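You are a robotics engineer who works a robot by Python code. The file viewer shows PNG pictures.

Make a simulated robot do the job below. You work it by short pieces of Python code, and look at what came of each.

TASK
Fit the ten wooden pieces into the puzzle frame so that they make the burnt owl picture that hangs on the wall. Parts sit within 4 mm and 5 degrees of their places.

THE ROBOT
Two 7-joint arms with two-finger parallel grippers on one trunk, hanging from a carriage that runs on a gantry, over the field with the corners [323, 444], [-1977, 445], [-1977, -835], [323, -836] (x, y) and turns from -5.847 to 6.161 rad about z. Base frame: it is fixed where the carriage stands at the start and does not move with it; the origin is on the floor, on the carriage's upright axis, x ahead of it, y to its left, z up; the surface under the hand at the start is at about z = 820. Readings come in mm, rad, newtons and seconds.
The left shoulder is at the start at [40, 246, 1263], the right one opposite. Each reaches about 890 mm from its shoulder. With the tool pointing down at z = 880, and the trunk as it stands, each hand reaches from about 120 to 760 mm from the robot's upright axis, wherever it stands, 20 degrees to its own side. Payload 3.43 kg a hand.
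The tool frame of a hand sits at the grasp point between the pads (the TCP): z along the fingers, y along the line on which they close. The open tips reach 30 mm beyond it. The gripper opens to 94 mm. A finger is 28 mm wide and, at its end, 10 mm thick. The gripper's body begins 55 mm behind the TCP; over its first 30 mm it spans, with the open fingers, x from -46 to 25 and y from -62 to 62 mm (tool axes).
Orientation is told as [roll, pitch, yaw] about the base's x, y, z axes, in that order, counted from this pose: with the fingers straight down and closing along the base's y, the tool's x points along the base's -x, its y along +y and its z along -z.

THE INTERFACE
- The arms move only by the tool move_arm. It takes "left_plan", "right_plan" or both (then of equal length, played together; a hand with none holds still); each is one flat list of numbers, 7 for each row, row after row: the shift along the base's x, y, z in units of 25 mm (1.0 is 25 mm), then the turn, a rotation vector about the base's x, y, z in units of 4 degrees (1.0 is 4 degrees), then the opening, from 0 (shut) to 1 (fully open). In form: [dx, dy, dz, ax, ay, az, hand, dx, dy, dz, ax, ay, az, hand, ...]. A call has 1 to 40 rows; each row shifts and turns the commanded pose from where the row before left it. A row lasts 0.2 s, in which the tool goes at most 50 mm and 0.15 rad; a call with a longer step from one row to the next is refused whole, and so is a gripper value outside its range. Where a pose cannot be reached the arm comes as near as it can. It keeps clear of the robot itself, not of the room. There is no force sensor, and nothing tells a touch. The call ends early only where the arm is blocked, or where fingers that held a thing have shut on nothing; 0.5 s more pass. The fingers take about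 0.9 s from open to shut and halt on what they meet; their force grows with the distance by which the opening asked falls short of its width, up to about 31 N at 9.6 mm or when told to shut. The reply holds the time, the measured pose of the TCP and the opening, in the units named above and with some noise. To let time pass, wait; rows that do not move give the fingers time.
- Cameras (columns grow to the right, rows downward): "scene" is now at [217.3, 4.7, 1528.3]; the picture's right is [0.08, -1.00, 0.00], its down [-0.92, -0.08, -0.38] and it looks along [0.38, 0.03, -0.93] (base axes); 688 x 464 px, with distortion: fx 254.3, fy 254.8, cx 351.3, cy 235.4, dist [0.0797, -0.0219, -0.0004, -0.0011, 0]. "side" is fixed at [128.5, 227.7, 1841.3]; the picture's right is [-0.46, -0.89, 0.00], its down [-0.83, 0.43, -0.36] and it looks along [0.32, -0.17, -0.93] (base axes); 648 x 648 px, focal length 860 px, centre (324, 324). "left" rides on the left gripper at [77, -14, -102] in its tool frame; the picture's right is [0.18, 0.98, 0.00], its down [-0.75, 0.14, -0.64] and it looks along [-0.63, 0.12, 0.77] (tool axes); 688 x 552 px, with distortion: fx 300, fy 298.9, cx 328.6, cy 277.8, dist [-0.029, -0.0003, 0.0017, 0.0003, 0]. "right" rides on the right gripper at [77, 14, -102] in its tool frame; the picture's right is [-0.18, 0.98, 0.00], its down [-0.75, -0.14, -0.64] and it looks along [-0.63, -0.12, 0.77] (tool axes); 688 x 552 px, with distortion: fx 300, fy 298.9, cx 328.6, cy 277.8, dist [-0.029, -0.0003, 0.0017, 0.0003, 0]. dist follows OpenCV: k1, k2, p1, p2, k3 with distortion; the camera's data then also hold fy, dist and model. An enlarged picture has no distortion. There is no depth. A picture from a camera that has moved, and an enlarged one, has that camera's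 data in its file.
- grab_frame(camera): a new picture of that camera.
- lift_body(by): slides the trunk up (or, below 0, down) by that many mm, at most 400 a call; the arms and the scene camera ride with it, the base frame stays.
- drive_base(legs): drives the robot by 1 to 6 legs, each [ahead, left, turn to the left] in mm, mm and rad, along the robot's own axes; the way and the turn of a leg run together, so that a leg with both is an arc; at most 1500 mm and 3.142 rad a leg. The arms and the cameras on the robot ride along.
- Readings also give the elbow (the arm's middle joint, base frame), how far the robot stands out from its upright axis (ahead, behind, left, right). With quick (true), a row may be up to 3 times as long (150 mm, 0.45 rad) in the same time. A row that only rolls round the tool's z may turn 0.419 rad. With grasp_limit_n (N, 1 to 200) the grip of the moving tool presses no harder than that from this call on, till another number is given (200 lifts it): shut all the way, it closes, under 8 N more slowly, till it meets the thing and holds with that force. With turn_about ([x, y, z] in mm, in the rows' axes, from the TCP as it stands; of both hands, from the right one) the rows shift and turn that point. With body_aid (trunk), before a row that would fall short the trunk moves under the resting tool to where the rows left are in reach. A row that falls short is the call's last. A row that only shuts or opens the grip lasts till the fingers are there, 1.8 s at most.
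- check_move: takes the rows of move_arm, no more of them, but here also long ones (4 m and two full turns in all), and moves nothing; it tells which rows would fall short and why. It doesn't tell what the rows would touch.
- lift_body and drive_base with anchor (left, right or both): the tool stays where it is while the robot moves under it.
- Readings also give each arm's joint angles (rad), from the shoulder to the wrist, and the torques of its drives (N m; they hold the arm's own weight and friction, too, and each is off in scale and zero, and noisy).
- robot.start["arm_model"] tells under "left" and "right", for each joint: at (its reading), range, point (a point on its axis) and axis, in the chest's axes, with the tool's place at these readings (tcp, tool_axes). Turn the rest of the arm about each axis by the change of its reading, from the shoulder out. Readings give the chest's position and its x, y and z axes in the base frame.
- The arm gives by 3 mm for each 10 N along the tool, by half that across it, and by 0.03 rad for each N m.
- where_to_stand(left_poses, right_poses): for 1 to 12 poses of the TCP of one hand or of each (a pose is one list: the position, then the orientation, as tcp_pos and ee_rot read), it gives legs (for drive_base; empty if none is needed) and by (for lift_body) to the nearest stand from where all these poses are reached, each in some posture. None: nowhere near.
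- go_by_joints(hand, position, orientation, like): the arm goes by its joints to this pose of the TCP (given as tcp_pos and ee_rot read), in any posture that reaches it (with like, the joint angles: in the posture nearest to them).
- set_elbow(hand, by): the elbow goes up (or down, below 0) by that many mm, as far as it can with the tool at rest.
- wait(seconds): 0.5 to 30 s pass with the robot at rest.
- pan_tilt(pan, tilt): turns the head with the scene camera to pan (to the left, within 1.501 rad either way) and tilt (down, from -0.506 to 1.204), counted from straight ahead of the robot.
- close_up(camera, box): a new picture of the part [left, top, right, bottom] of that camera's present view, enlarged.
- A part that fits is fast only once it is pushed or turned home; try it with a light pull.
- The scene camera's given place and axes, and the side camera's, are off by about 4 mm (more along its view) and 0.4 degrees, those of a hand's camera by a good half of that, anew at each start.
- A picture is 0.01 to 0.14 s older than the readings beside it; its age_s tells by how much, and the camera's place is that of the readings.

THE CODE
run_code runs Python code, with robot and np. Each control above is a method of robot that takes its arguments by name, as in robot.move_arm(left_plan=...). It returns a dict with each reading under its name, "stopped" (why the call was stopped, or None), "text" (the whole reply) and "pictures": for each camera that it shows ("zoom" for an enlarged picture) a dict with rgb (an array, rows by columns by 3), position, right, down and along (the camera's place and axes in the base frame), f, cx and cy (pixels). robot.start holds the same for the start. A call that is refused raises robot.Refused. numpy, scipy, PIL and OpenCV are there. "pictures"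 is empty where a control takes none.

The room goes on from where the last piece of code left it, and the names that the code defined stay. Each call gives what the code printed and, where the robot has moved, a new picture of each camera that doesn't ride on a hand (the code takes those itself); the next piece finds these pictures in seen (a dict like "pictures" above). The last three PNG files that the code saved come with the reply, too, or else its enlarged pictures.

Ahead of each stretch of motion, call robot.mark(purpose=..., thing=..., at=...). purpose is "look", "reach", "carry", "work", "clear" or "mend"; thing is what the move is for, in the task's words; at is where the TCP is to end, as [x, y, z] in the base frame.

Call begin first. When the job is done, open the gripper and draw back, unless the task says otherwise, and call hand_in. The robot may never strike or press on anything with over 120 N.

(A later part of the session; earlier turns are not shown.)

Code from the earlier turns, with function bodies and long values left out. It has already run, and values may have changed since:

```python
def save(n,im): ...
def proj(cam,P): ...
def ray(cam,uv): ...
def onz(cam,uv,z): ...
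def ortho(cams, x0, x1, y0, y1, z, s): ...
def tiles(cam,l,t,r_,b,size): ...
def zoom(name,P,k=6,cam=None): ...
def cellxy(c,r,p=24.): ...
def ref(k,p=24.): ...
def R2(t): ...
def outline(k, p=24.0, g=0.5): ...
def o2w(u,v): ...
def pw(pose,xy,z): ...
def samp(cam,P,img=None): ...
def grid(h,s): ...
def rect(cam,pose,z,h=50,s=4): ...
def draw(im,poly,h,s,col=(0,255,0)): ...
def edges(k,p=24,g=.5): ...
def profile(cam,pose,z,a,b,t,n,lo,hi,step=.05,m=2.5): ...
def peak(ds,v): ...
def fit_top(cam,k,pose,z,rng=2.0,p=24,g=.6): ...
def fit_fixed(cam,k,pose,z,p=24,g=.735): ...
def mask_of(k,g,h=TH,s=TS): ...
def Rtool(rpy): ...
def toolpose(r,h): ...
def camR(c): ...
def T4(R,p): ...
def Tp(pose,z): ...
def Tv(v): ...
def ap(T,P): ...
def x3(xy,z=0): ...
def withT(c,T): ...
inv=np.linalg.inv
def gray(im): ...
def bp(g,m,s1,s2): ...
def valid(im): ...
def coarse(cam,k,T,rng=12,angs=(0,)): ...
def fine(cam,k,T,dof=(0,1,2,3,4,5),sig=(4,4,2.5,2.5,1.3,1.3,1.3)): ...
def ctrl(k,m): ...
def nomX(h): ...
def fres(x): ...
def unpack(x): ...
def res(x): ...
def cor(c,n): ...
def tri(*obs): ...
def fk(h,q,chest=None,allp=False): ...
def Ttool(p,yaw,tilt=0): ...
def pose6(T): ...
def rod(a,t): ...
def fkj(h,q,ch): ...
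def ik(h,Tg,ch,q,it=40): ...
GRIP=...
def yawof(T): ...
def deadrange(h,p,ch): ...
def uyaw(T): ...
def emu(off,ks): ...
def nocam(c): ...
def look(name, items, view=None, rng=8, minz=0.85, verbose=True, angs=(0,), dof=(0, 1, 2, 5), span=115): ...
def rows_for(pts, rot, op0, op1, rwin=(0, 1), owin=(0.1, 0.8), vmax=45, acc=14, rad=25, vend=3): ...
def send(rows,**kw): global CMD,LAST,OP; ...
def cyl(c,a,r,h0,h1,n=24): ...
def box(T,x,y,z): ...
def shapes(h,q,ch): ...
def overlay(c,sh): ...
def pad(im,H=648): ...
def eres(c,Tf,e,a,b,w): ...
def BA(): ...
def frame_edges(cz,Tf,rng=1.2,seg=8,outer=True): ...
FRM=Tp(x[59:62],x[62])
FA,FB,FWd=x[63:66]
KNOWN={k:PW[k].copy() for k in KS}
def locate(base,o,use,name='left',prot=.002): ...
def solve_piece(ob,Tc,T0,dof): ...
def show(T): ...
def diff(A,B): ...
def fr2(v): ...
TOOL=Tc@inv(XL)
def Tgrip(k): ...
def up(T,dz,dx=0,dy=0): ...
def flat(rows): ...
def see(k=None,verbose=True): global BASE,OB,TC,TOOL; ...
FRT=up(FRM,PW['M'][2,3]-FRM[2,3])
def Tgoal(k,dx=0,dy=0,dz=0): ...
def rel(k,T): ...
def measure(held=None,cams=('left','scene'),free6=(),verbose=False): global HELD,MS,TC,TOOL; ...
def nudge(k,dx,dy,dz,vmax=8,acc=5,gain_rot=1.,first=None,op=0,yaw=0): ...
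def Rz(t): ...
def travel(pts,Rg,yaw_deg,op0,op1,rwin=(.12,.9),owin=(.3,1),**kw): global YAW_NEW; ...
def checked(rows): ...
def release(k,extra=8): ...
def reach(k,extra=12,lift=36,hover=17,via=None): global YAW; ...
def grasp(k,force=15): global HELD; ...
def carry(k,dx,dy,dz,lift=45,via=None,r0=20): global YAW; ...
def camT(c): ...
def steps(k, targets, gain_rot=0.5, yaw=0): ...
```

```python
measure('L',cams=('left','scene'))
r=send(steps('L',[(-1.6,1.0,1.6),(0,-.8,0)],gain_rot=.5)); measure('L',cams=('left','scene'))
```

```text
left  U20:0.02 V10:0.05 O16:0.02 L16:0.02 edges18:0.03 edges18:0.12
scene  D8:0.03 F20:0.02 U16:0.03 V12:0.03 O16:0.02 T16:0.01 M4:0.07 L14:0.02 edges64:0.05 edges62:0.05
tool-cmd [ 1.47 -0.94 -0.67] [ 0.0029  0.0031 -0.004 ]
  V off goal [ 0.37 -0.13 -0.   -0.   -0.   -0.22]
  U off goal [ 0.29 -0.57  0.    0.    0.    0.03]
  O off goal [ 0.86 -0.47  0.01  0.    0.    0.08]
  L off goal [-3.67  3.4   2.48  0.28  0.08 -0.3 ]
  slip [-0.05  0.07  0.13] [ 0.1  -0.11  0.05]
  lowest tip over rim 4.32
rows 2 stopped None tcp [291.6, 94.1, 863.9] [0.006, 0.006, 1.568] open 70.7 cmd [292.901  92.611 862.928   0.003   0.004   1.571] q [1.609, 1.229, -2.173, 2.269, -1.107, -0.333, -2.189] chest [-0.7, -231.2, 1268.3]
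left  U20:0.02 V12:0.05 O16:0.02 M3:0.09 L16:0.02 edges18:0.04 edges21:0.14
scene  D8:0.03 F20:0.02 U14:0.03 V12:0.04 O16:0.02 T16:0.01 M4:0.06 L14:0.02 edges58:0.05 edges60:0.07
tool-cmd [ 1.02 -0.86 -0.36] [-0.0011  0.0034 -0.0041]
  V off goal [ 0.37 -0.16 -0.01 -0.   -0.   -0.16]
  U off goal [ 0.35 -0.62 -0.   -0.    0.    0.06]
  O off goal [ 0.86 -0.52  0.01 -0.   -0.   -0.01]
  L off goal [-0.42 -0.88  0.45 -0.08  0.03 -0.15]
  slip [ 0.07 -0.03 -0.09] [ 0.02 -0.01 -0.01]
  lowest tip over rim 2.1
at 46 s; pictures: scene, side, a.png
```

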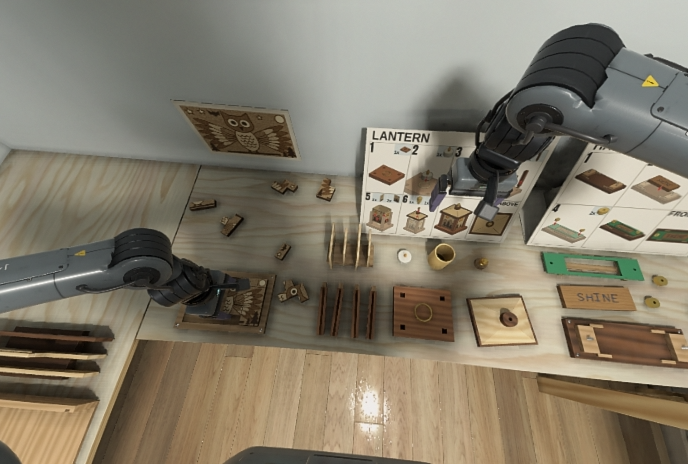

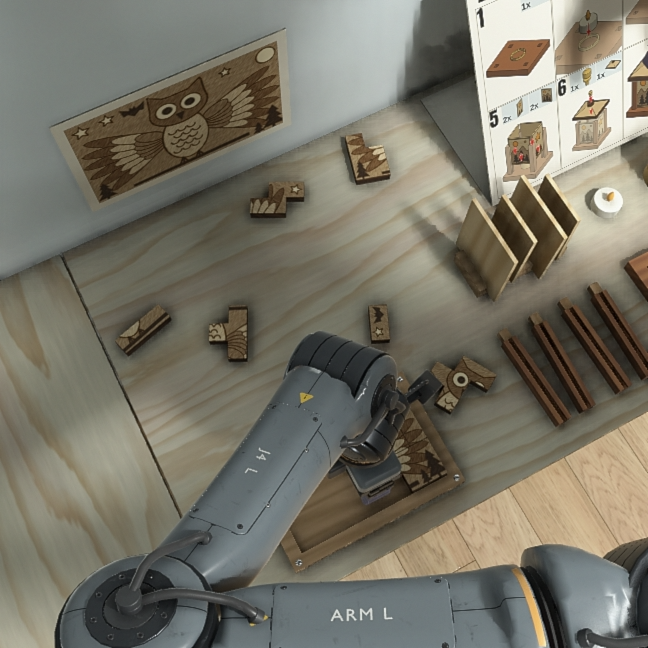

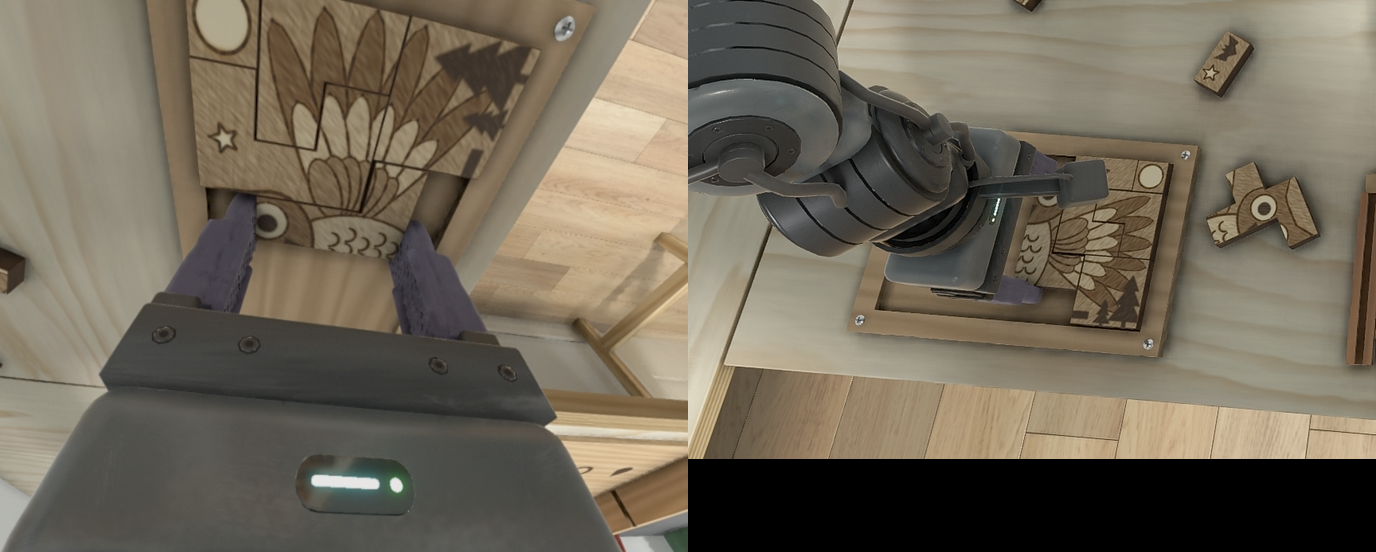

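```python
release('L'); r=reach('F'); see('F')
```

```text
rows 1 stopped None tcp [291.7, 94.0, 863.9] [0.006, 0.006, 1.566] open 79.6 cmd [292.901  92.611 862.928   0.003   0.004   1.571] q [1.609, 1.229, -2.173, 2.269, -1.107, -0.333, -2.19] chest [-0.6, -231.3, 1268.4]
rows 18 stopped None tcp [328.9, -60.8, 870.1] [-0.002, 0.0, -2.626] open 82.8 cmd [328.752 -61.852 871.521   0.      0.     -2.62 ] q [1.48, 0.688, -1.951, 2.178, -1.244, -0.304, 0.401] chest [0.3, -229.9, 1267.8]
left F cc 0.94 0.998 [327.17 -66.72 831.2 ] -60.19 20
left U cc 0.7 0.999 [318.49  55.67 838.84] -0.02 19
left V cc 0.85 0.997 [310.4   25.77 838.73] -0.28 12
left O cc 0.92 0.997 [258.73  29.52 838.58] -0.14 16
left M cc 0.84 1.0 [342.    17.97 838.44] -0.08 4
locate d [ 1.2163  1.1752  0.162  -0.0002  0.0006 -0.0012] rms mm 0.025
tool-cmd [ 1.93  0.64 -0.23] [ 0.0001  0.001  -0.0067]
F [327.06 -68.48 831.52] deg [  0.     0.   -60.11] moved [ 0.07 -0.08  0.  ]
at 51 s; pictures: scene, side, a.png
```

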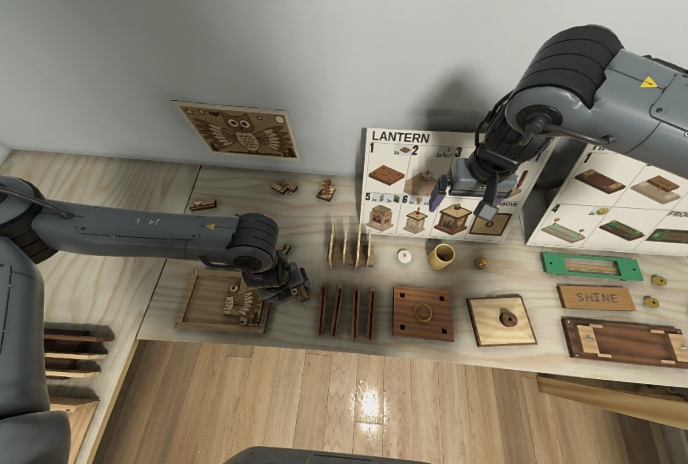

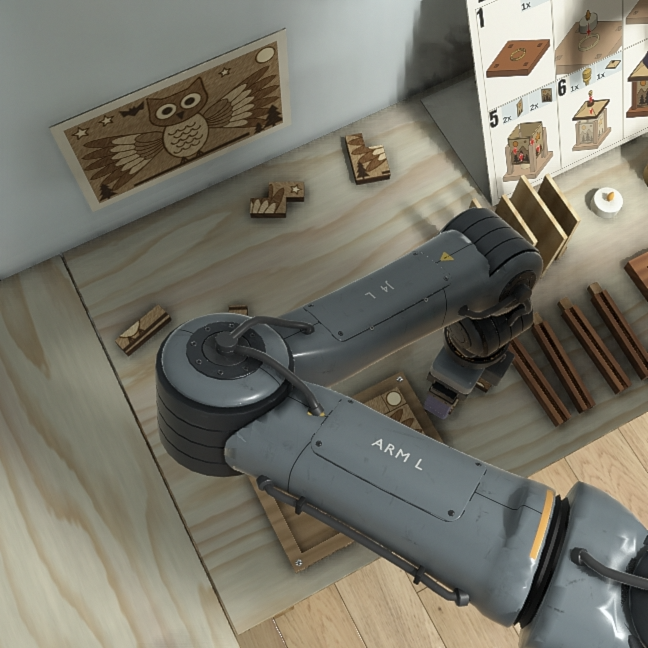

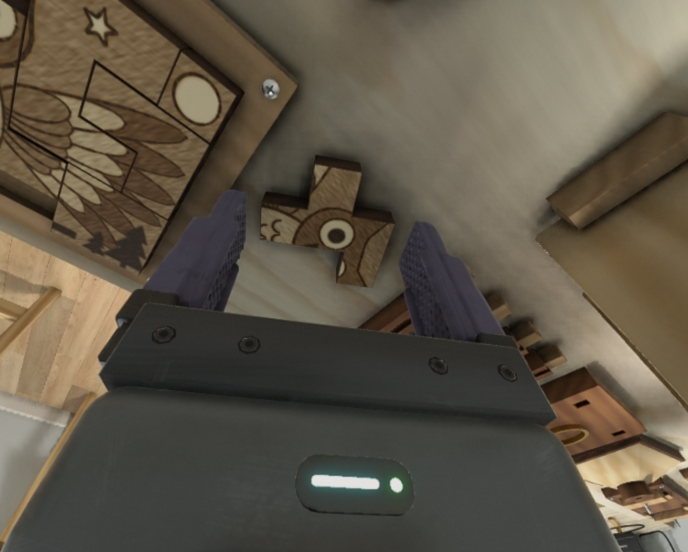

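```python
GRIP['F']=(2.86,1,'x',71.2)
Tg=KNOWN['F']@Tp([1.0,0,0],0)@Tgrip('F'); d,rv=diff(Tg,TOOL); print(d,rv)
print('outer finger corners y',ap(Tg,[[sx*14,sy*49,30] for sx in(-1,1) for sy in(-1,1)])[:,1].round(1),'frame edge',FRM[1,3]-FB-FWd)
rows=rows_for([d*[1,1,.35],d],rv*.6,78,78,vmax=5,acc=4,rad=3,rwin=(0,.5))+[np.zeros(7)]
r=send(rows,grasp_limit_n=15); see('F',False); HELD=inv(TOOL)@KNOWN['F']
d,rv=diff(inv(HELD),Tgrip('F')); print('grip err',d.round(2),np.degrees(rv).round(2))
assert abs(LAST['left_opening']-71)<2.5 and abs(d[2])<1.2
OFF=np.array([.8,.5,-.3])
r=carry('F',0.3,3,17.5); measure('F',cams=('left','scene'))
```

```text
[ -2.61026145  -2.30599382 -16.76927422] [-0.00014992 -0.00095017  0.00641708]
outer finger corners y [ -28.  -113.   -14.1  -99. ] frame edge -11.812329751094108
rows 5 stopped None tcp [325.2, -62.9, 855.9] [-0.005, 0.002, -2.619] open 70.9 cmd [326.142 -64.158 854.751   0.      0.     -2.616] q [1.442, 0.675, -1.965, 2.154, -1.222, -0.339, 0.394] chest [0.3, -229.9, 1267.8]
locate d [1.184  0.7182 0.4469 0.0004 0.0003 0.0001] rms mm 0.026
tool-cmd [0.91 1.34 0.29] [ 0.0014  0.002  -0.0027]
F [327.03 -68.39 831.52] deg [  0.     0.   -60.11] moved [-0.03  0.09  0.  ]
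grip err [-0.02 -0.56  0.52] [-0.03  0.11  0.09]
rows 11 stopped None tcp [317.5, 120.3, 879.9] [0.0, 0.007, -1.572] open 70.8 cmd [317.477 117.542 880.803  -0.002  -0.001  -1.569] q [1.581, 1.288, -2.035, 2.215, -1.201, -0.265, 0.878] chest [-0.9, -230.9, 1266.4]
left  T13:0.03 F20:0.00 edges44:0.06 edges27:0.03
scene  D8:0.05 L16:0.01 U20:0.01 V12:0.00 O16:0.00 T16:0.01 M4:0.06 edges54:0.03 edges59:0.05
tool-cmd [ 0.41  2.66 -0.38] [ 0.0045 -0.0004 -0.0036]
  V off goal [ 0.32 -0.17 -0.   -0.   -0.   -0.15]
  U off goal [ 0.4  -0.61  0.    0.   -0.    0.04]
  O off goal [ 0.89 -0.52 -0.    0.   -0.   -0.02]
  L off goal [-0.4  -0.97  0.    0.   -0.    0.  ]
  F off goal [-0.09  5.36 17.6   0.26 -0.02 -0.22]
  slip [ 0.11 -0.01 -0.19] [-0.   -0.    0.01]
  lowest tip over rim 20.15
at 56 s; pictures: scene, side, a.png
```

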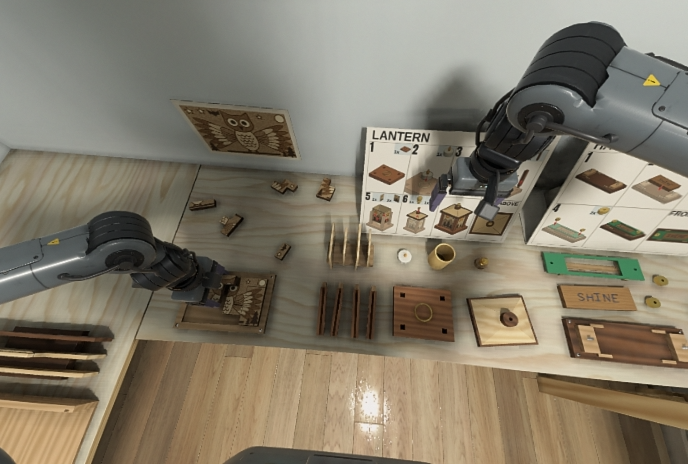

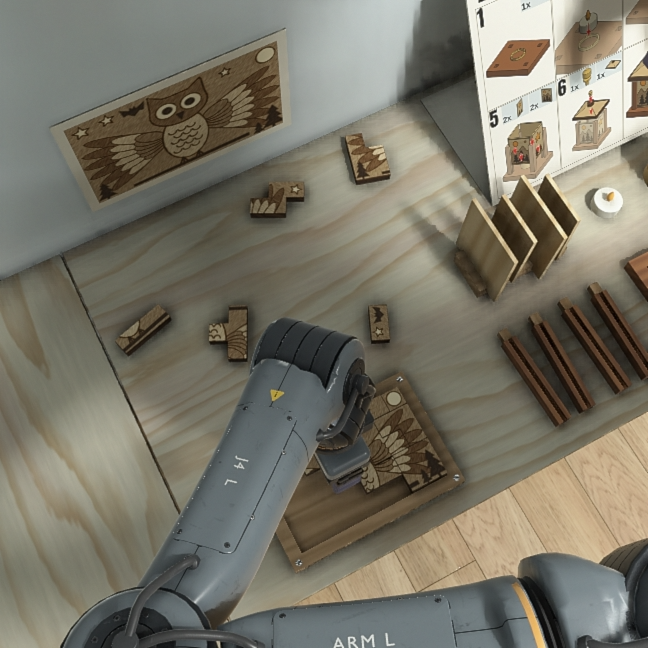

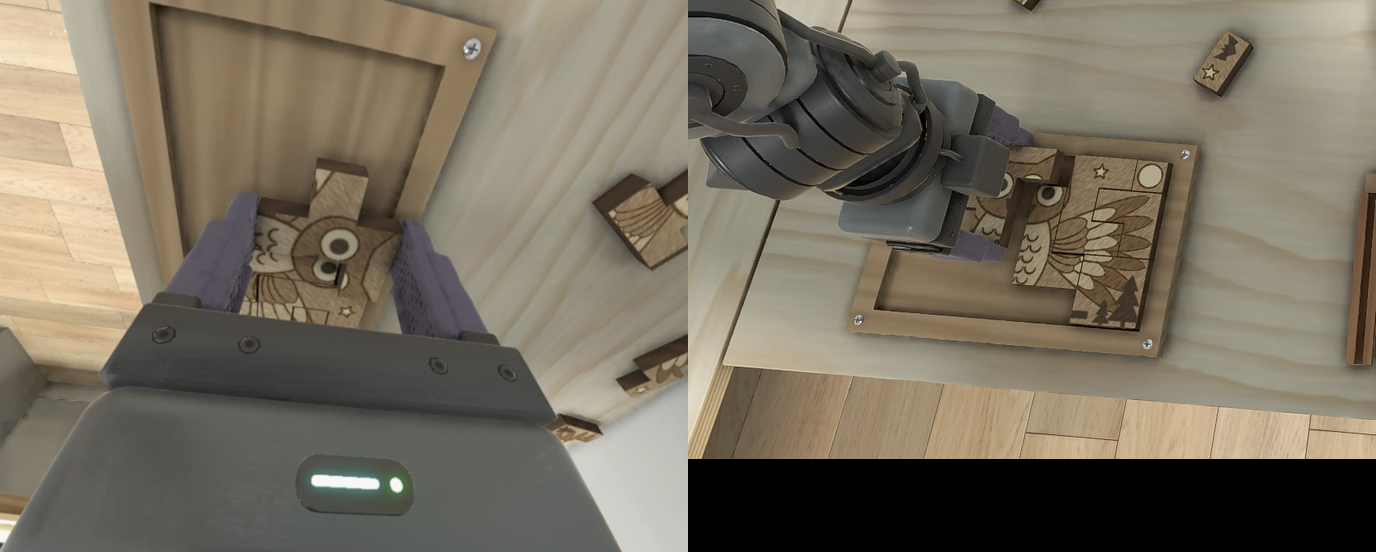

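```python
r=send(steps('F',[(-.1,4.9,15),(-.2,4.2,12),(-.5,3.4,9),(-.75,2.6,6.5),(-.75,2,4),(-.75,1.5,2)],gain_rot=.4)); measure('F',cams=('left','scene'))
```

```text
rows 6 stopped None tcp [315.0, 115.5, 864.5] [-0.002, -0.003, -1.573] open 70.8 cmd [316.818 113.716 865.197  -0.002  -0.002  -1.568] q [1.539, 1.269, -2.046, 2.194, -1.152, -0.29, 0.864] chest [-0.9, -230.9, 1266.4]
left  L8:0.01 F20:0.00 edges40:0.06 edges23:0.02
scene  D8:0.06 L16:0.02 U20:0.01 V12:0.00 O16:0.00 T16:0.01 M4:0.06 edges50:0.04 edges59:0.05
tool-cmd [ 0.05  2.33 -0.19] [-0.0036 -0.0002 -0.0051]
  V off goal [ 0.31 -0.16 -0.   -0.   -0.   -0.16]
  U off goal [ 0.39 -0.61  0.    0.   -0.    0.04]
  O off goal [ 0.89 -0.52 -0.    0.   -0.   -0.02]
  L off goal [-1.09 -0.98 -0.01  0.   -0.   -0.1 ]
  F off goal [-1.14  0.98  2.2  -0.31 -0.   -0.22]
  slip [ 0.   -0.01  0.  ] [ 0.  0. -0.]
  lowest tip over rim 4.69
at 57 s; pictures: scene, side, a.png
```

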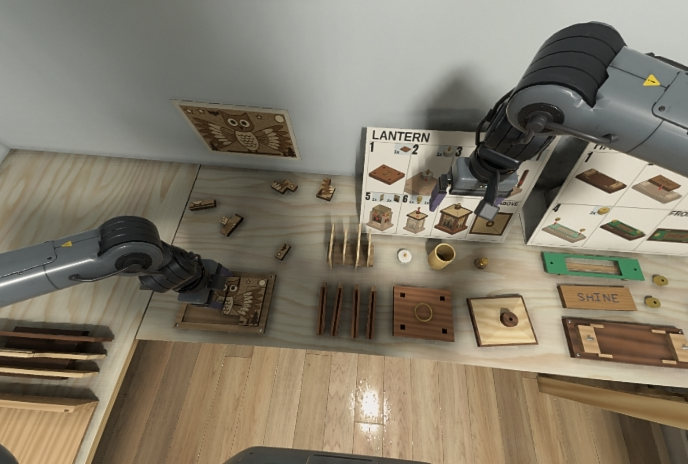

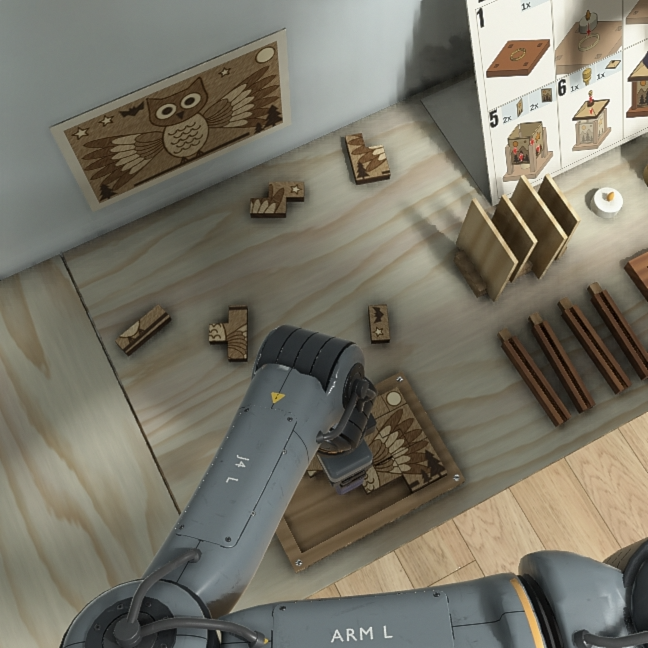

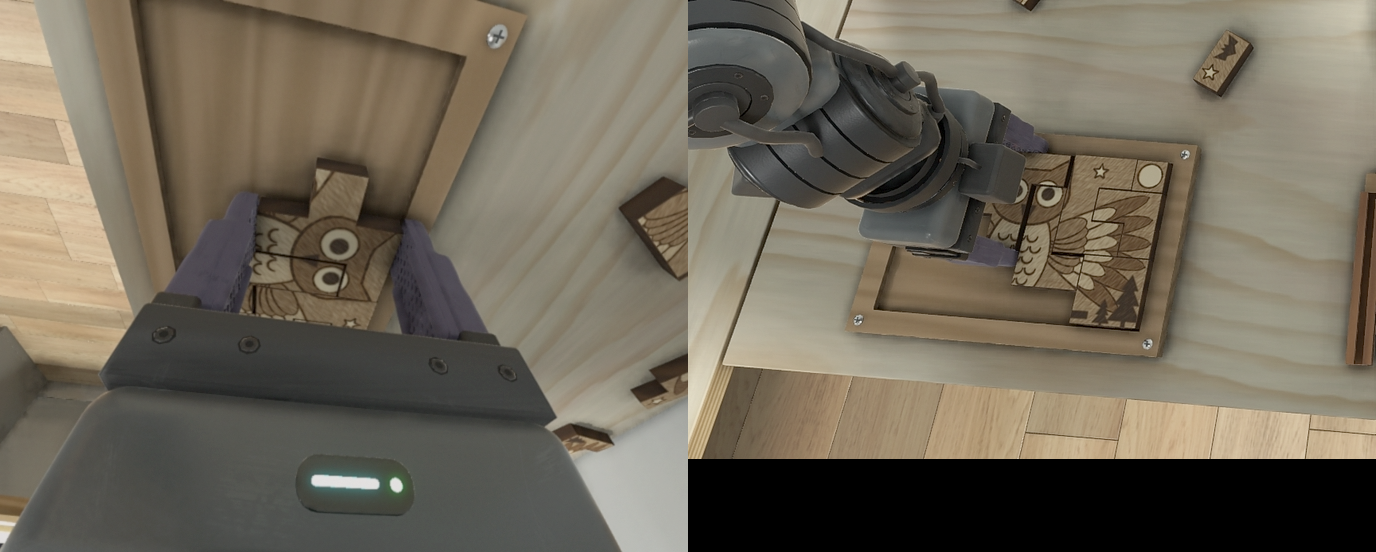

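```python
r=send(steps('F',[(-.4,0,1.1),(.15,-.9,0)],gain_rot=.4)); measure('F',cams=('left','scene'))
e=rel('F',KNOWN['F'])
if e[2]<.85 and abs(e[0]-.1)<.45 and e[1]<-.3:
    release('F'); r=reach('I'); see('I')
```

```text
rows 2 stopped None tcp [316.0, 112.8, 862.4] [0.0, -0.003, -1.571] open 70.8 cmd [318.1   111.779 862.999  -0.002  -0.     -1.566] q [1.536, 1.262, -2.046, 2.189, -1.148, -0.291, 0.867] chest [-1.0, -230.9, 1266.4]
left  L8:0.01 F20:0.00 edges34:0.07 edges24:0.02
scene  D8:0.06 L16:0.02 U20:0.01 V12:0.00 O16:0.00 T16:0.01 M4:0.07 edges55:0.03 edges57:0.04
tool-cmd [-0.24  2.66  0.21] [-0.0052 -0.001  -0.0056]
  V off goal [ 0.32 -0.16 -0.    0.   -0.   -0.15]
  U off goal [ 0.4  -0.61  0.    0.   -0.    0.04]
  O off goal [ 0.91 -0.61 -0.    0.   -0.   -0.08]
  L off goal [-1.08 -1.08 -0.01  0.   -0.    0.04]
  F off goal [-0.12 -0.61  0.4  -0.3  -0.05 -0.16]
  slip [-0.    0.    0.01] [-0.   -0.02 -0.  ]
  lowest tip over rim 2.93
rows 1 stopped None tcp [316.0, 112.7, 862.4] [0.0, -0.003, -1.573] open 79.5 cmd [318.1   111.779 862.999  -0.002  -0.     -1.566] q [1.534, 1.26, -2.046, 2.189, -1.148, -0.293, 0.867] chest [-0.9, -230.8, 1266.4]
rows 11 stopped None tcp [562.2, 276.4, 871.4] [-0.002, 0.0, -1.297] open 34.7 cmd [561.512 274.912 871.521   0.      0.     -1.291] q [1.52, 0.805, -2.033, 0.904, -1.147, 0.276, 0.443] chest [0.1, -230.3, 1268.3]
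left I cc 0.93 0.993 [570.33 249.54 831.16] 16.15 12
left T cc 0.1 0.015 [509.62 143.29 824.53] 152.67 10
locate d [-1.3969  0.6015  0.0671 -0.0001 -0.001   0.0008] rms mm 0.007
tool-cmd [ 1.35  2.36 -0.13] [-0.0026  0.0012 -0.0057]
I [569.14 248.39 831.52] deg [ 0.    0.   16.08] moved [0. 0. 0.]
at 61 s; pictures: scene, side, a.png
```

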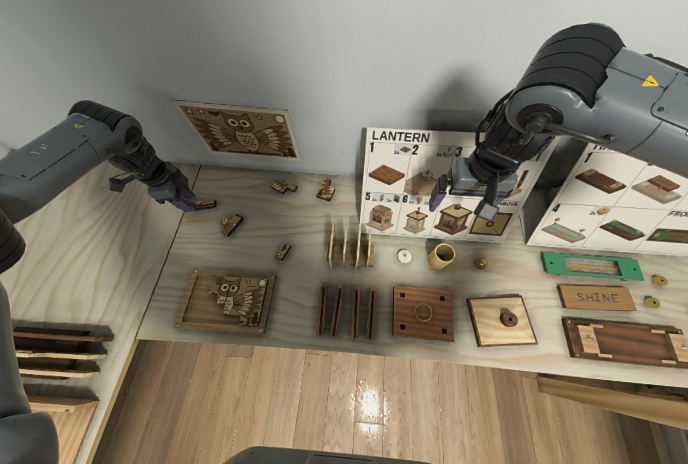

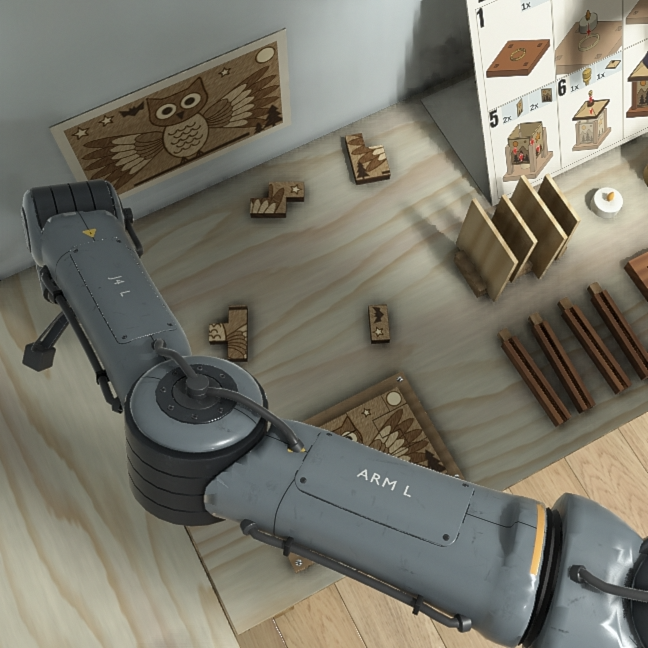

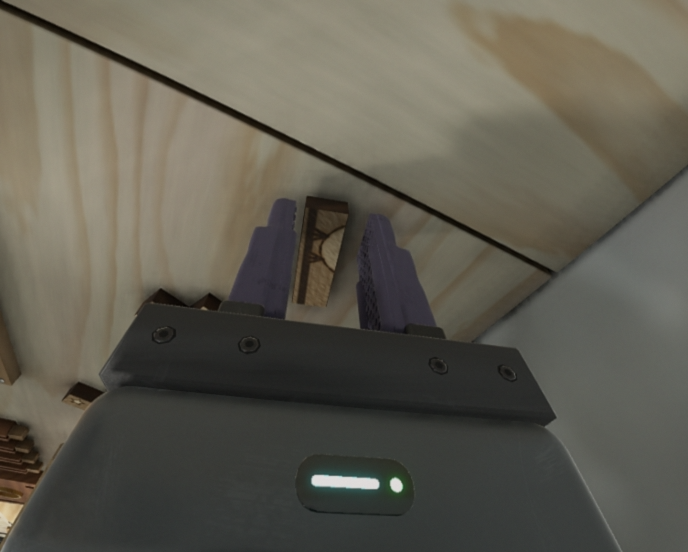

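```python
grasp('I')
assert abs(LAST['left_opening']-23)<2.5
OFF=np.array([.6,1.8,-.2])
r=carry('I',-3.2,3.5,8); measure('I',cams=('left','scene'))
```

```text
descend [ -1.36  -2.36 -16.87] [ 0.15 -0.07  0.35]
rows 4 stopped None tcp [559.7, 273.4, 854.9] [0.009, 0.005, -1.286] open 22.8 cmd [560.149 272.55  854.65    0.001   0.001  -1.287] q [1.487, 0.808, -2.019, 0.918, -1.114, 0.246, 0.469] chest [0.1, -230.3, 1268.3]
locate d [ 0.3638 -0.4552  0.7681  0.0003  0.0004 -0.0003] rms mm 0.005
tool-cmd [ 0.89  2.44 -0.12] [ 0.0041 -0.0072  0.0013]
I [569.14 248.39 831.52] deg [ 0.    0.   16.06] moved [-0.  0.  0.]
grip err [-0.43  0.2   0.01] [ 0.19 -0.53  0.27]
rows 12 stopped None tcp [238.4, 121.4, 870.7] [0.011, 0.007, -1.57] open 22.8 cmd [241.772 117.739 870.687   0.009   0.003  -1.566] q [1.45, 1.459, -2.028, 2.402, -1.164, -0.438, 0.859] chest [-0.0, -230.3, 1268.4]
left  F20:0.04 L5:0.04 I7:0.00 edges17:0.06 edges62:0.04
scene  D8:0.04 F20:0.04 L16:0.02 U20:0.02 V12:0.00 O16:0.00 T16:0.02 M4:0.04 edges63:0.07 edges62:0.06
tool-cmd [-1.37  3.04 -0.07] [ 0.0032 -0.0019 -0.0043]
  V off goal [ 0.27 -0.17 -0.   -0.   -0.   -0.16]
  U off goal [ 0.33 -0.64  0.    0.   -0.    0.11]
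  O off goal [ 0.86 -0.67 -0.   -0.   -0.    0.03]
  L off goal [-1.   -1.14  0.    0.   -0.01  0.09]
  F off goal [-0.26 -0.92 -0.02 -0.01 -0.01 -0.33]
  I off goal [-5.25  4.85  8.06  0.18 -0.11 -0.23]
  slip [ 0.05 -0.01 -0.01] [-0.   -0.01 -0.01]
  lowest tip over rim 10.19
at 66 s; pictures: scene, side, a.png
```

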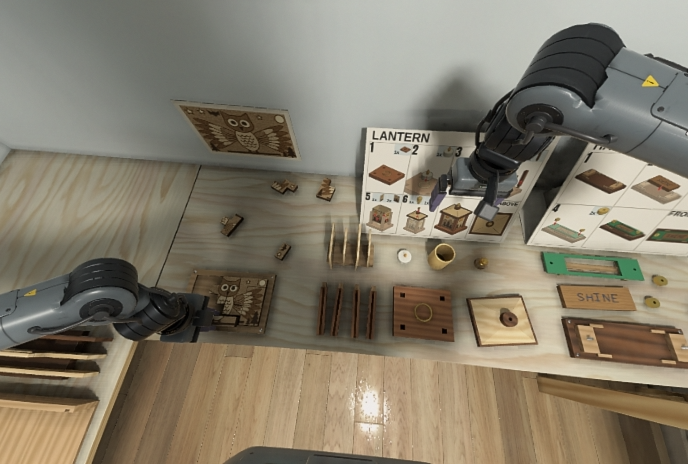

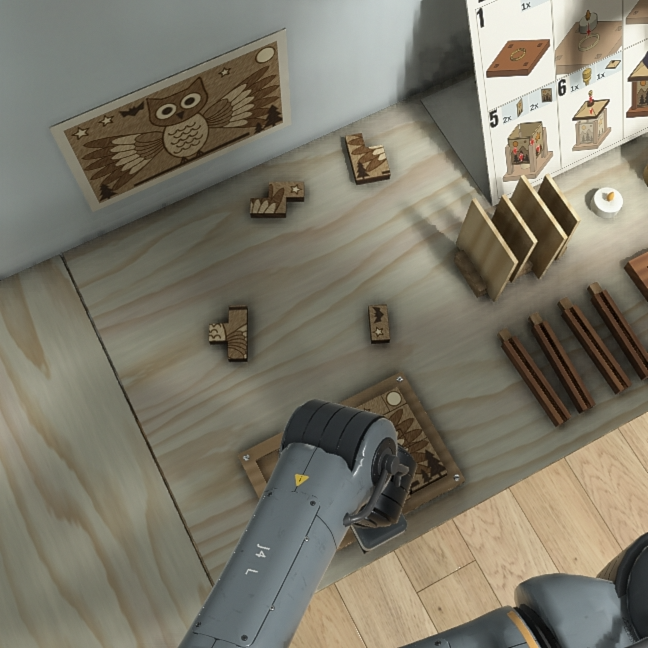

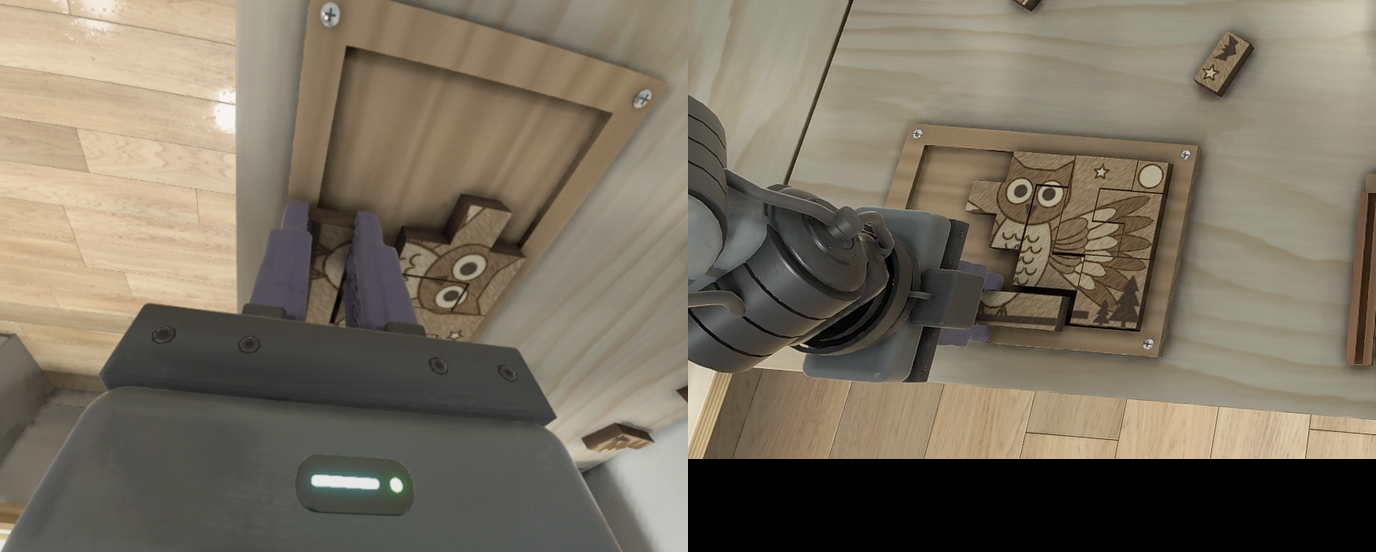

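```python
r=send(steps('I',[(-2.5,3.5,7.5),(-.5,2.3,7),(.5,1.8,6.8)],gain_rot=.5)); measure('I',cams=('left','scene'))
e=rel('I',KNOWN['I'])
if e[0]-abs(np.radians(e[5]))*36>-.3 and e[0]<1.5:
    x_=float(np.clip(e[0],.3,.7))
    r=send(steps('I',[(x_,e[1]-.3,4.5),(x_,.3,2.3),(0,-.9,0)],gain_rot=0)); measure('I',cams=('left','scene'))
```

```text
rows 3 stopped None tcp [245.2, 117.6, 869.8] [0.011, 0.007, -1.572] open 22.8 cmd [247.492 114.721 869.39    0.008   0.002  -1.564] q [1.45, 1.431, -2.023, 2.388, -1.166, -0.431, 0.874] chest [0.1, -230.3, 1268.4]
left  F19:0.04 L6:0.03 I7:0.00 edges19:0.06 edges55:0.04
scene  D8:0.05 F20:0.03 L16:0.02 U20:0.01 V12:0.00 O16:0.00 T16:0.02 M4:0.04 edges66:0.06 edges65:0.06
tool-cmd [-0.54  3.02  0.33] [ 0.0044 -0.0017 -0.0067]
  V off goal [ 0.29 -0.14 -0.   -0.   -0.   -0.15]
  U off goal [ 0.34 -0.63  0.    0.   -0.    0.1 ]
  O off goal [ 0.88 -0.67 -0.   -0.   -0.    0.02]
  L off goal [ 0.83 -1.07  0.01  0.   -0.    0.  ]
  F off goal [ 0.28 -0.99 -0.03 -0.    0.    0.3 ]
  I off goal [ 1.26  1.81  7.15  0.16 -0.04 -0.24]
  slip [-0.01  0.    0.01] [ 0.    0.   -0.01]
  lowest tip over rim 9.31
rows 3 stopped None tcp [245.6, 115.4, 863.4] [0.008, 0.003, -1.57] open 22.8 cmd [246.23  112.015 862.244   0.008   0.002  -1.564] q [1.504, 1.41, -2.108, 2.374, -1.126, -0.436, 0.871] chest [0.1, -229.9, 1268.8]
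left  F19:0.05 L6:0.03 I7:0.00 edges18:0.05 edges53:0.03
scene  D8:0.04 F20:0.02 L16:0.02 U20:0.01 V12:0.00 O16:0.01 T16:0.02 M4:0.04 edges57:0.07 edges59:0.06
tool-cmd [0.7  3.04 1.13] [ 0.0006 -0.0013 -0.007 ]
  V off goal [ 0.28 -0.16 -0.   -0.   -0.   -0.15]
  U off goal [ 0.67 -0.61  0.    0.   -0.    0.03]
  O off goal [ 0.87 -0.72  0.    0.   -0.    0.05]
  L off goal [ 1.18 -1.13 -0.    0.   -0.    0.08]
  F off goal [ 0.67 -0.89 -0.01  0.   -0.    0.02]
  I off goal [ 1.22 -0.98  0.92 -0.06 -0.02 -0.25]
  slip [-0.01  0.   -0.01] [-0.   -0.   -0.01]
  lowest tip over rim 3.03
at 68 s; pictures: scene, side, a.png
```

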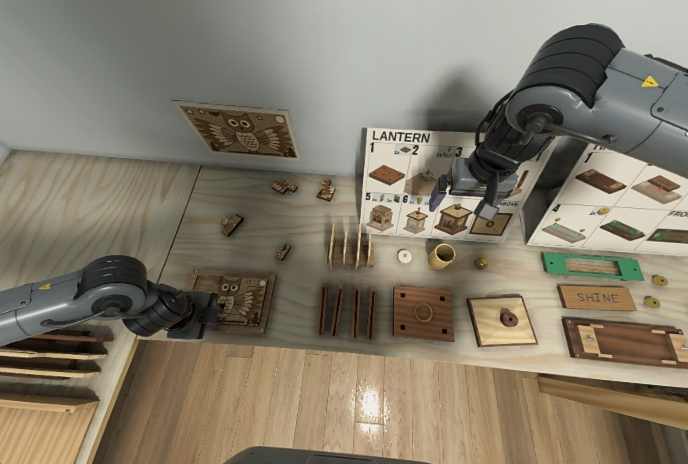

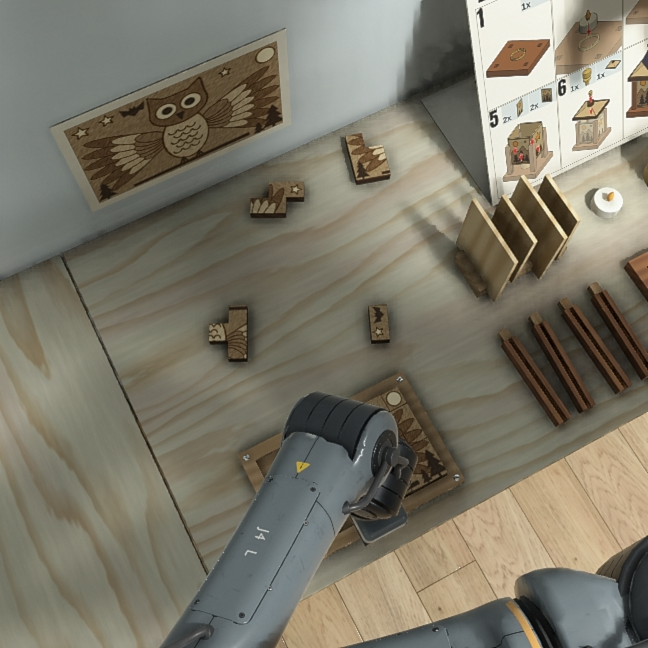

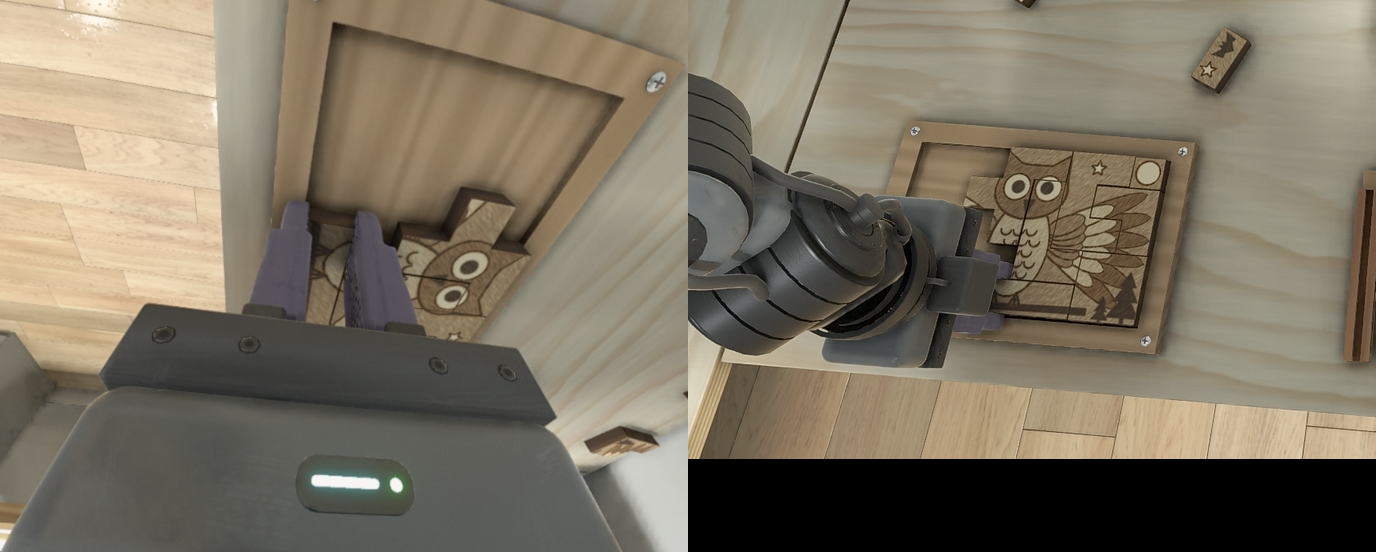

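```python
r=send(steps('I',[(.3,-1.0,.5),(-.6,-1.05,0)],gain_rot=.3)); measure('I',cams=('left','scene'))
e=rel('I',KNOWN['I'])
if e[2]<.85 and e[0]<-.25 and e[1]<-.4:
    release('I',6); r=reach('D'); see('D')
```

```text
rows 2 stopped None tcp [245.5, 115.5, 863.4] [0.014, 0.001, -1.568] open 22.8 cmd [244.372 111.94  861.331   0.008   0.002  -1.563] q [1.501, 1.417, -2.108, 2.377, -1.122, -0.442, 0.866] chest [0.5, -230.1, 1268.8]
left  F19:0.03 L6:0.04 I7:0.00 edges17:0.05 edges52:0.03
scene  D8:0.06 F20:0.03 L16:0.02 U20:0.01 V12:0.00 O16:0.02 T16:0.02 M4:0.04 edges63:0.06 edges64:0.07
tool-cmd [2.38 3.23 2.24] [-0.0024 -0.0047 -0.0069]
  V off goal [ 0.29 -0.14 -0.   -0.   -0.   -0.15]
  U off goal [ 0.68 -0.59  0.    0.   -0.    0.03]
  O off goal [ 0.91 -0.7   0.    0.   -0.    0.  ]
  L off goal [ 1.2  -1.12  0.01  0.   -0.    0.08]
  F off goal [ 0.68 -0.88 -0.02  0.    0.    0.02]
  I off goal [ 1.17 -0.91  1.18 -0.21 -0.21 -0.17]
  slip [ 0.01 -0.    0.  ] [-0. -0.  0.]
  lowest tip over rim 3.2
at 69 s; pictures: scene, side, a.png
```

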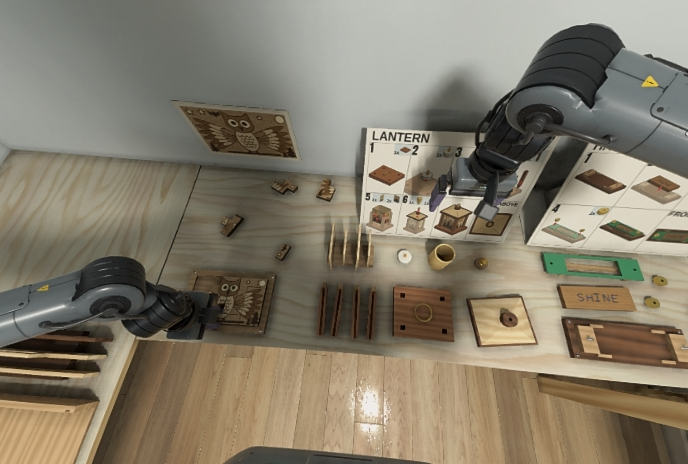

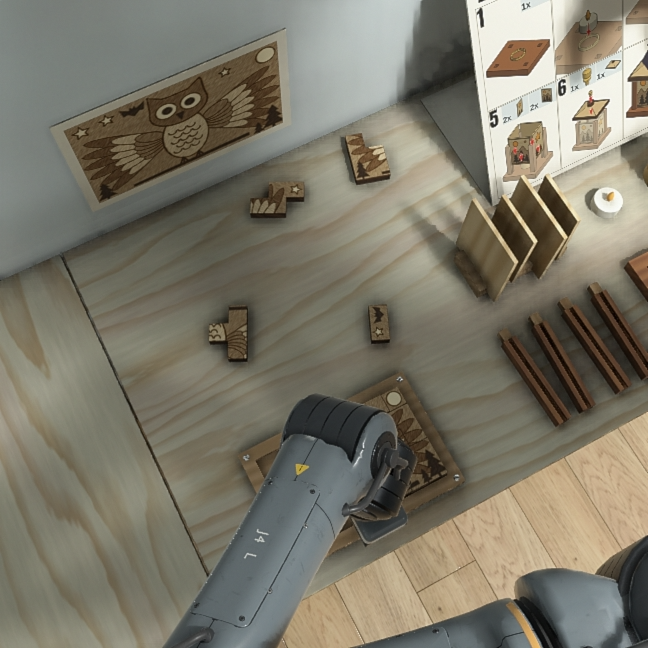

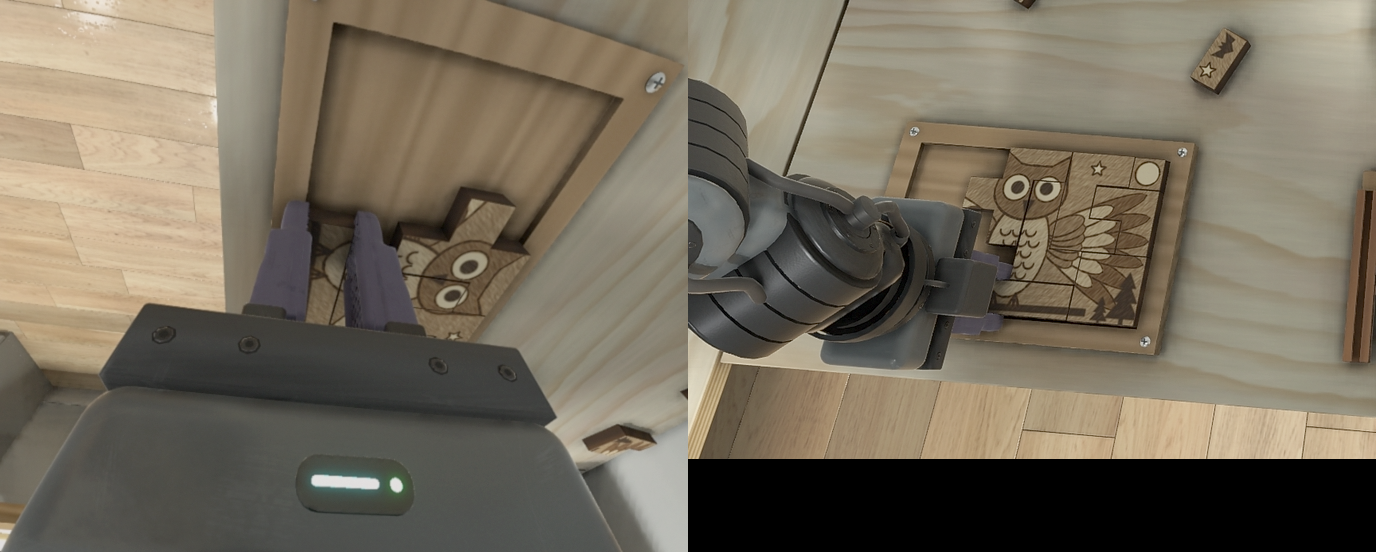

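```python
r=send(steps('I',[(.3,-1.0,.7),(-.7,-1.05,.2)],gain_rot=0)); measure('I',cams=('left','scene'))
e=rel('I',KNOWN['I'])
if e[2]<1.1 and e[0]<-.25 and e[1]<-.4:
    release('I',6); r=reach('D'); see('D')
```

```text
rows 2 stopped None tcp [245.3, 115.5, 863.5] [0.017, 0.0, -1.569] open 22.6 cmd [242.503 111.803 860.347   0.008   0.002  -1.563] q [1.499, 1.419, -2.108, 2.381, -1.119, -0.447, 0.864] chest [0.8, -231.1, 1268.2]
left  F19:0.04 L6:0.03 I7:0.00 edges17:0.04 edges53:0.03
scene  D8:0.07 F20:0.02 L16:0.02 U20:0.01 V12:0.00 O16:0.02 T16:0.02 M4:0.04 edges63:0.07 edges64:0.07
tool-cmd [4.12 3.35 3.11] [-0.0023 -0.0085 -0.0064]
  V off goal [ 0.27 -0.13 -0.   -0.   -0.   -0.16]
  U off goal [ 0.66 -0.58  0.    0.   -0.    0.03]
  O off goal [ 0.9  -0.69  0.    0.   -0.    0.02]
  L off goal [ 1.18 -1.1  -0.    0.   -0.    0.07]
  F off goal [ 0.66 -0.87 -0.01 -0.   -0.    0.02]
  I off goal [ 1.14 -0.94  1.06 -0.2  -0.43 -0.14]
  slip [-0.01  0.01  0.01] [ 0.  0. -0.]
  lowest tip over rim 3.03
at 69 s; pictures: scene, side, a.png
```

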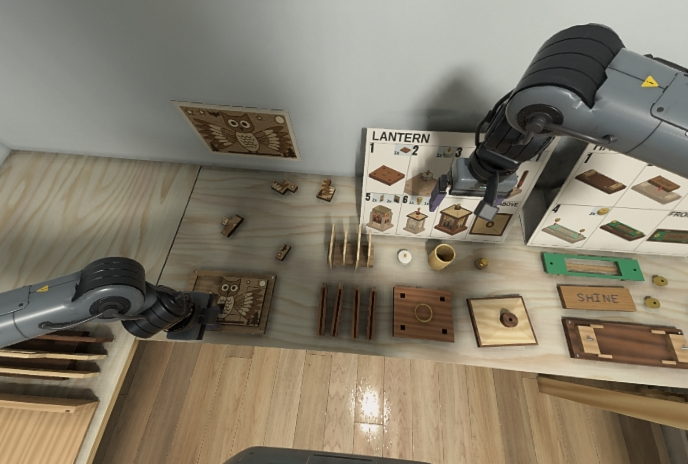

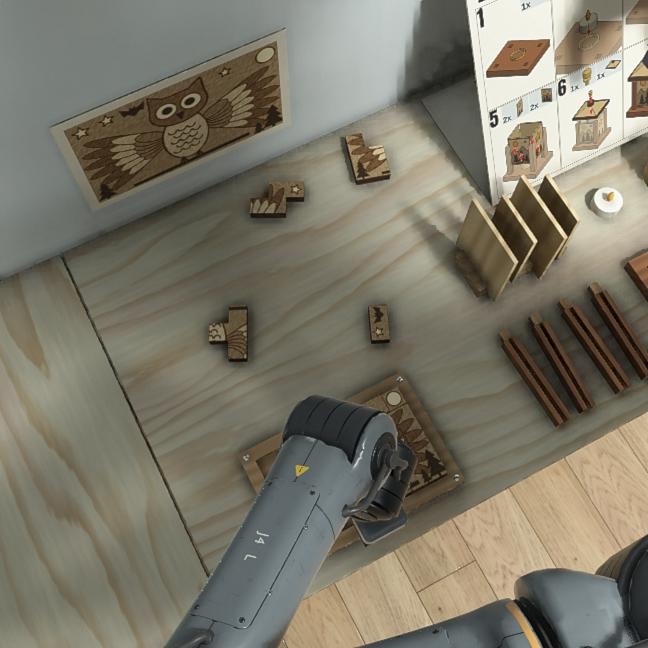

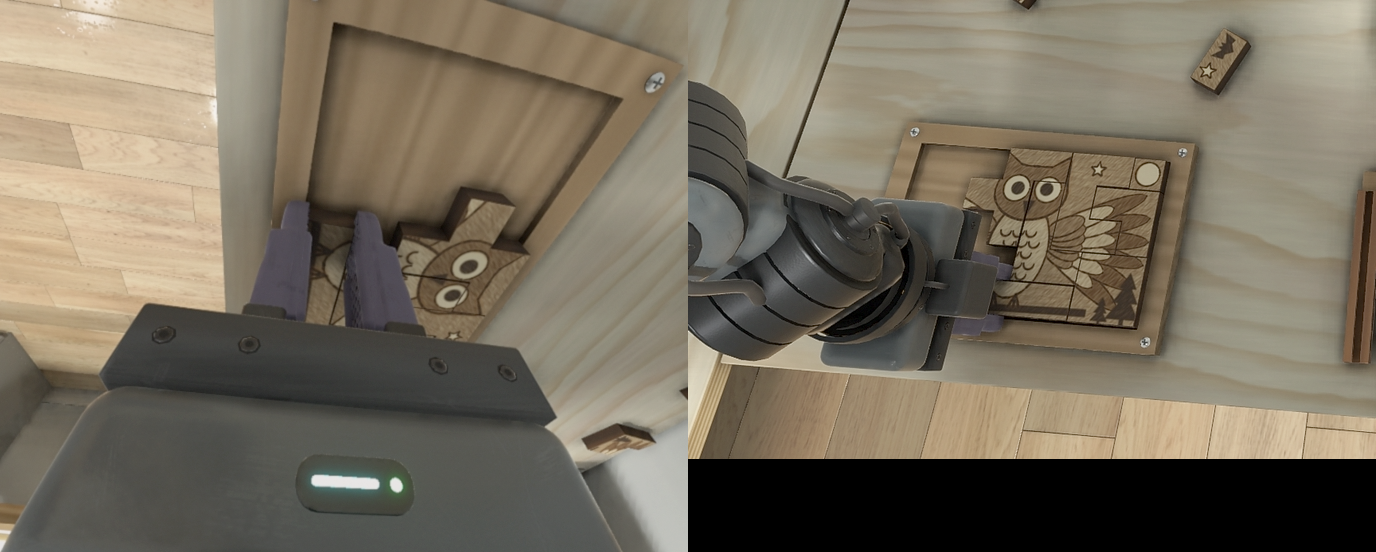

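```python
print(LAST['text'])
z1=zoom('scene',ap(TOOL,[0,-16,30]),14,cor(MS['scene']['base'],'scene')); z2=zoom('left',ap(TOOL,[14,0,30]),5,withT(MS['left']['base'],TC))
save('a.png',255*(np.hstack([pad(z1['rgb'],560),pad(z2['rgb'],560)])/255.)**.6)
```

```text
time_s: 69.3
left_tcp_pos: [245.3, 115.5, 863.5]
left_ee_rot: [0.017, 0.0, -1.569]
left_opening: 22.6
left_joint angles: [1.499, 1.419, -2.108, 2.381, -1.119, -0.447, 0.864]
left_joint torques: [5.0, 3.02, 2.42, 5.52, -0.9, 0.77, 0.06]
left_elbow: [113.7, 345.2, 1246.8]
right_tcp_pos: [498.8, -437.4, 1071.7]
right_ee_rot: [0.0, 0.0, -0.002]
right_opening: 93.9
right_joint angles: [1.929, 0.646, -1.862, 1.751, -1.45, 0.267, 2.651]
right_joint torques: [22.1, 0.09, 6.02, 3.25, -0.1, 0.18, 0.31]
right_elbow: [312.6, -658.2, 1360.9]
left joints allow a turn about the tool's z of: [3.84, -2.094]
trunk travel left (down, up): [-581.0, 200.0]
robot x, y, heading: [-0.4, -231.3, -0.002]
stands out: [552.0, 94.0, 651.0, 502.0]
chest position: [0.8, -231.1, 1268.2]
chest axes: [[1.0, -0.0018, 0.0009], [0.0018, 1.0, 0.0004], [-0.0009, -0.0004, 1.0]]
head pan, tilt: [0.082, 1.185]
at 69 s; pictures: a.png
```

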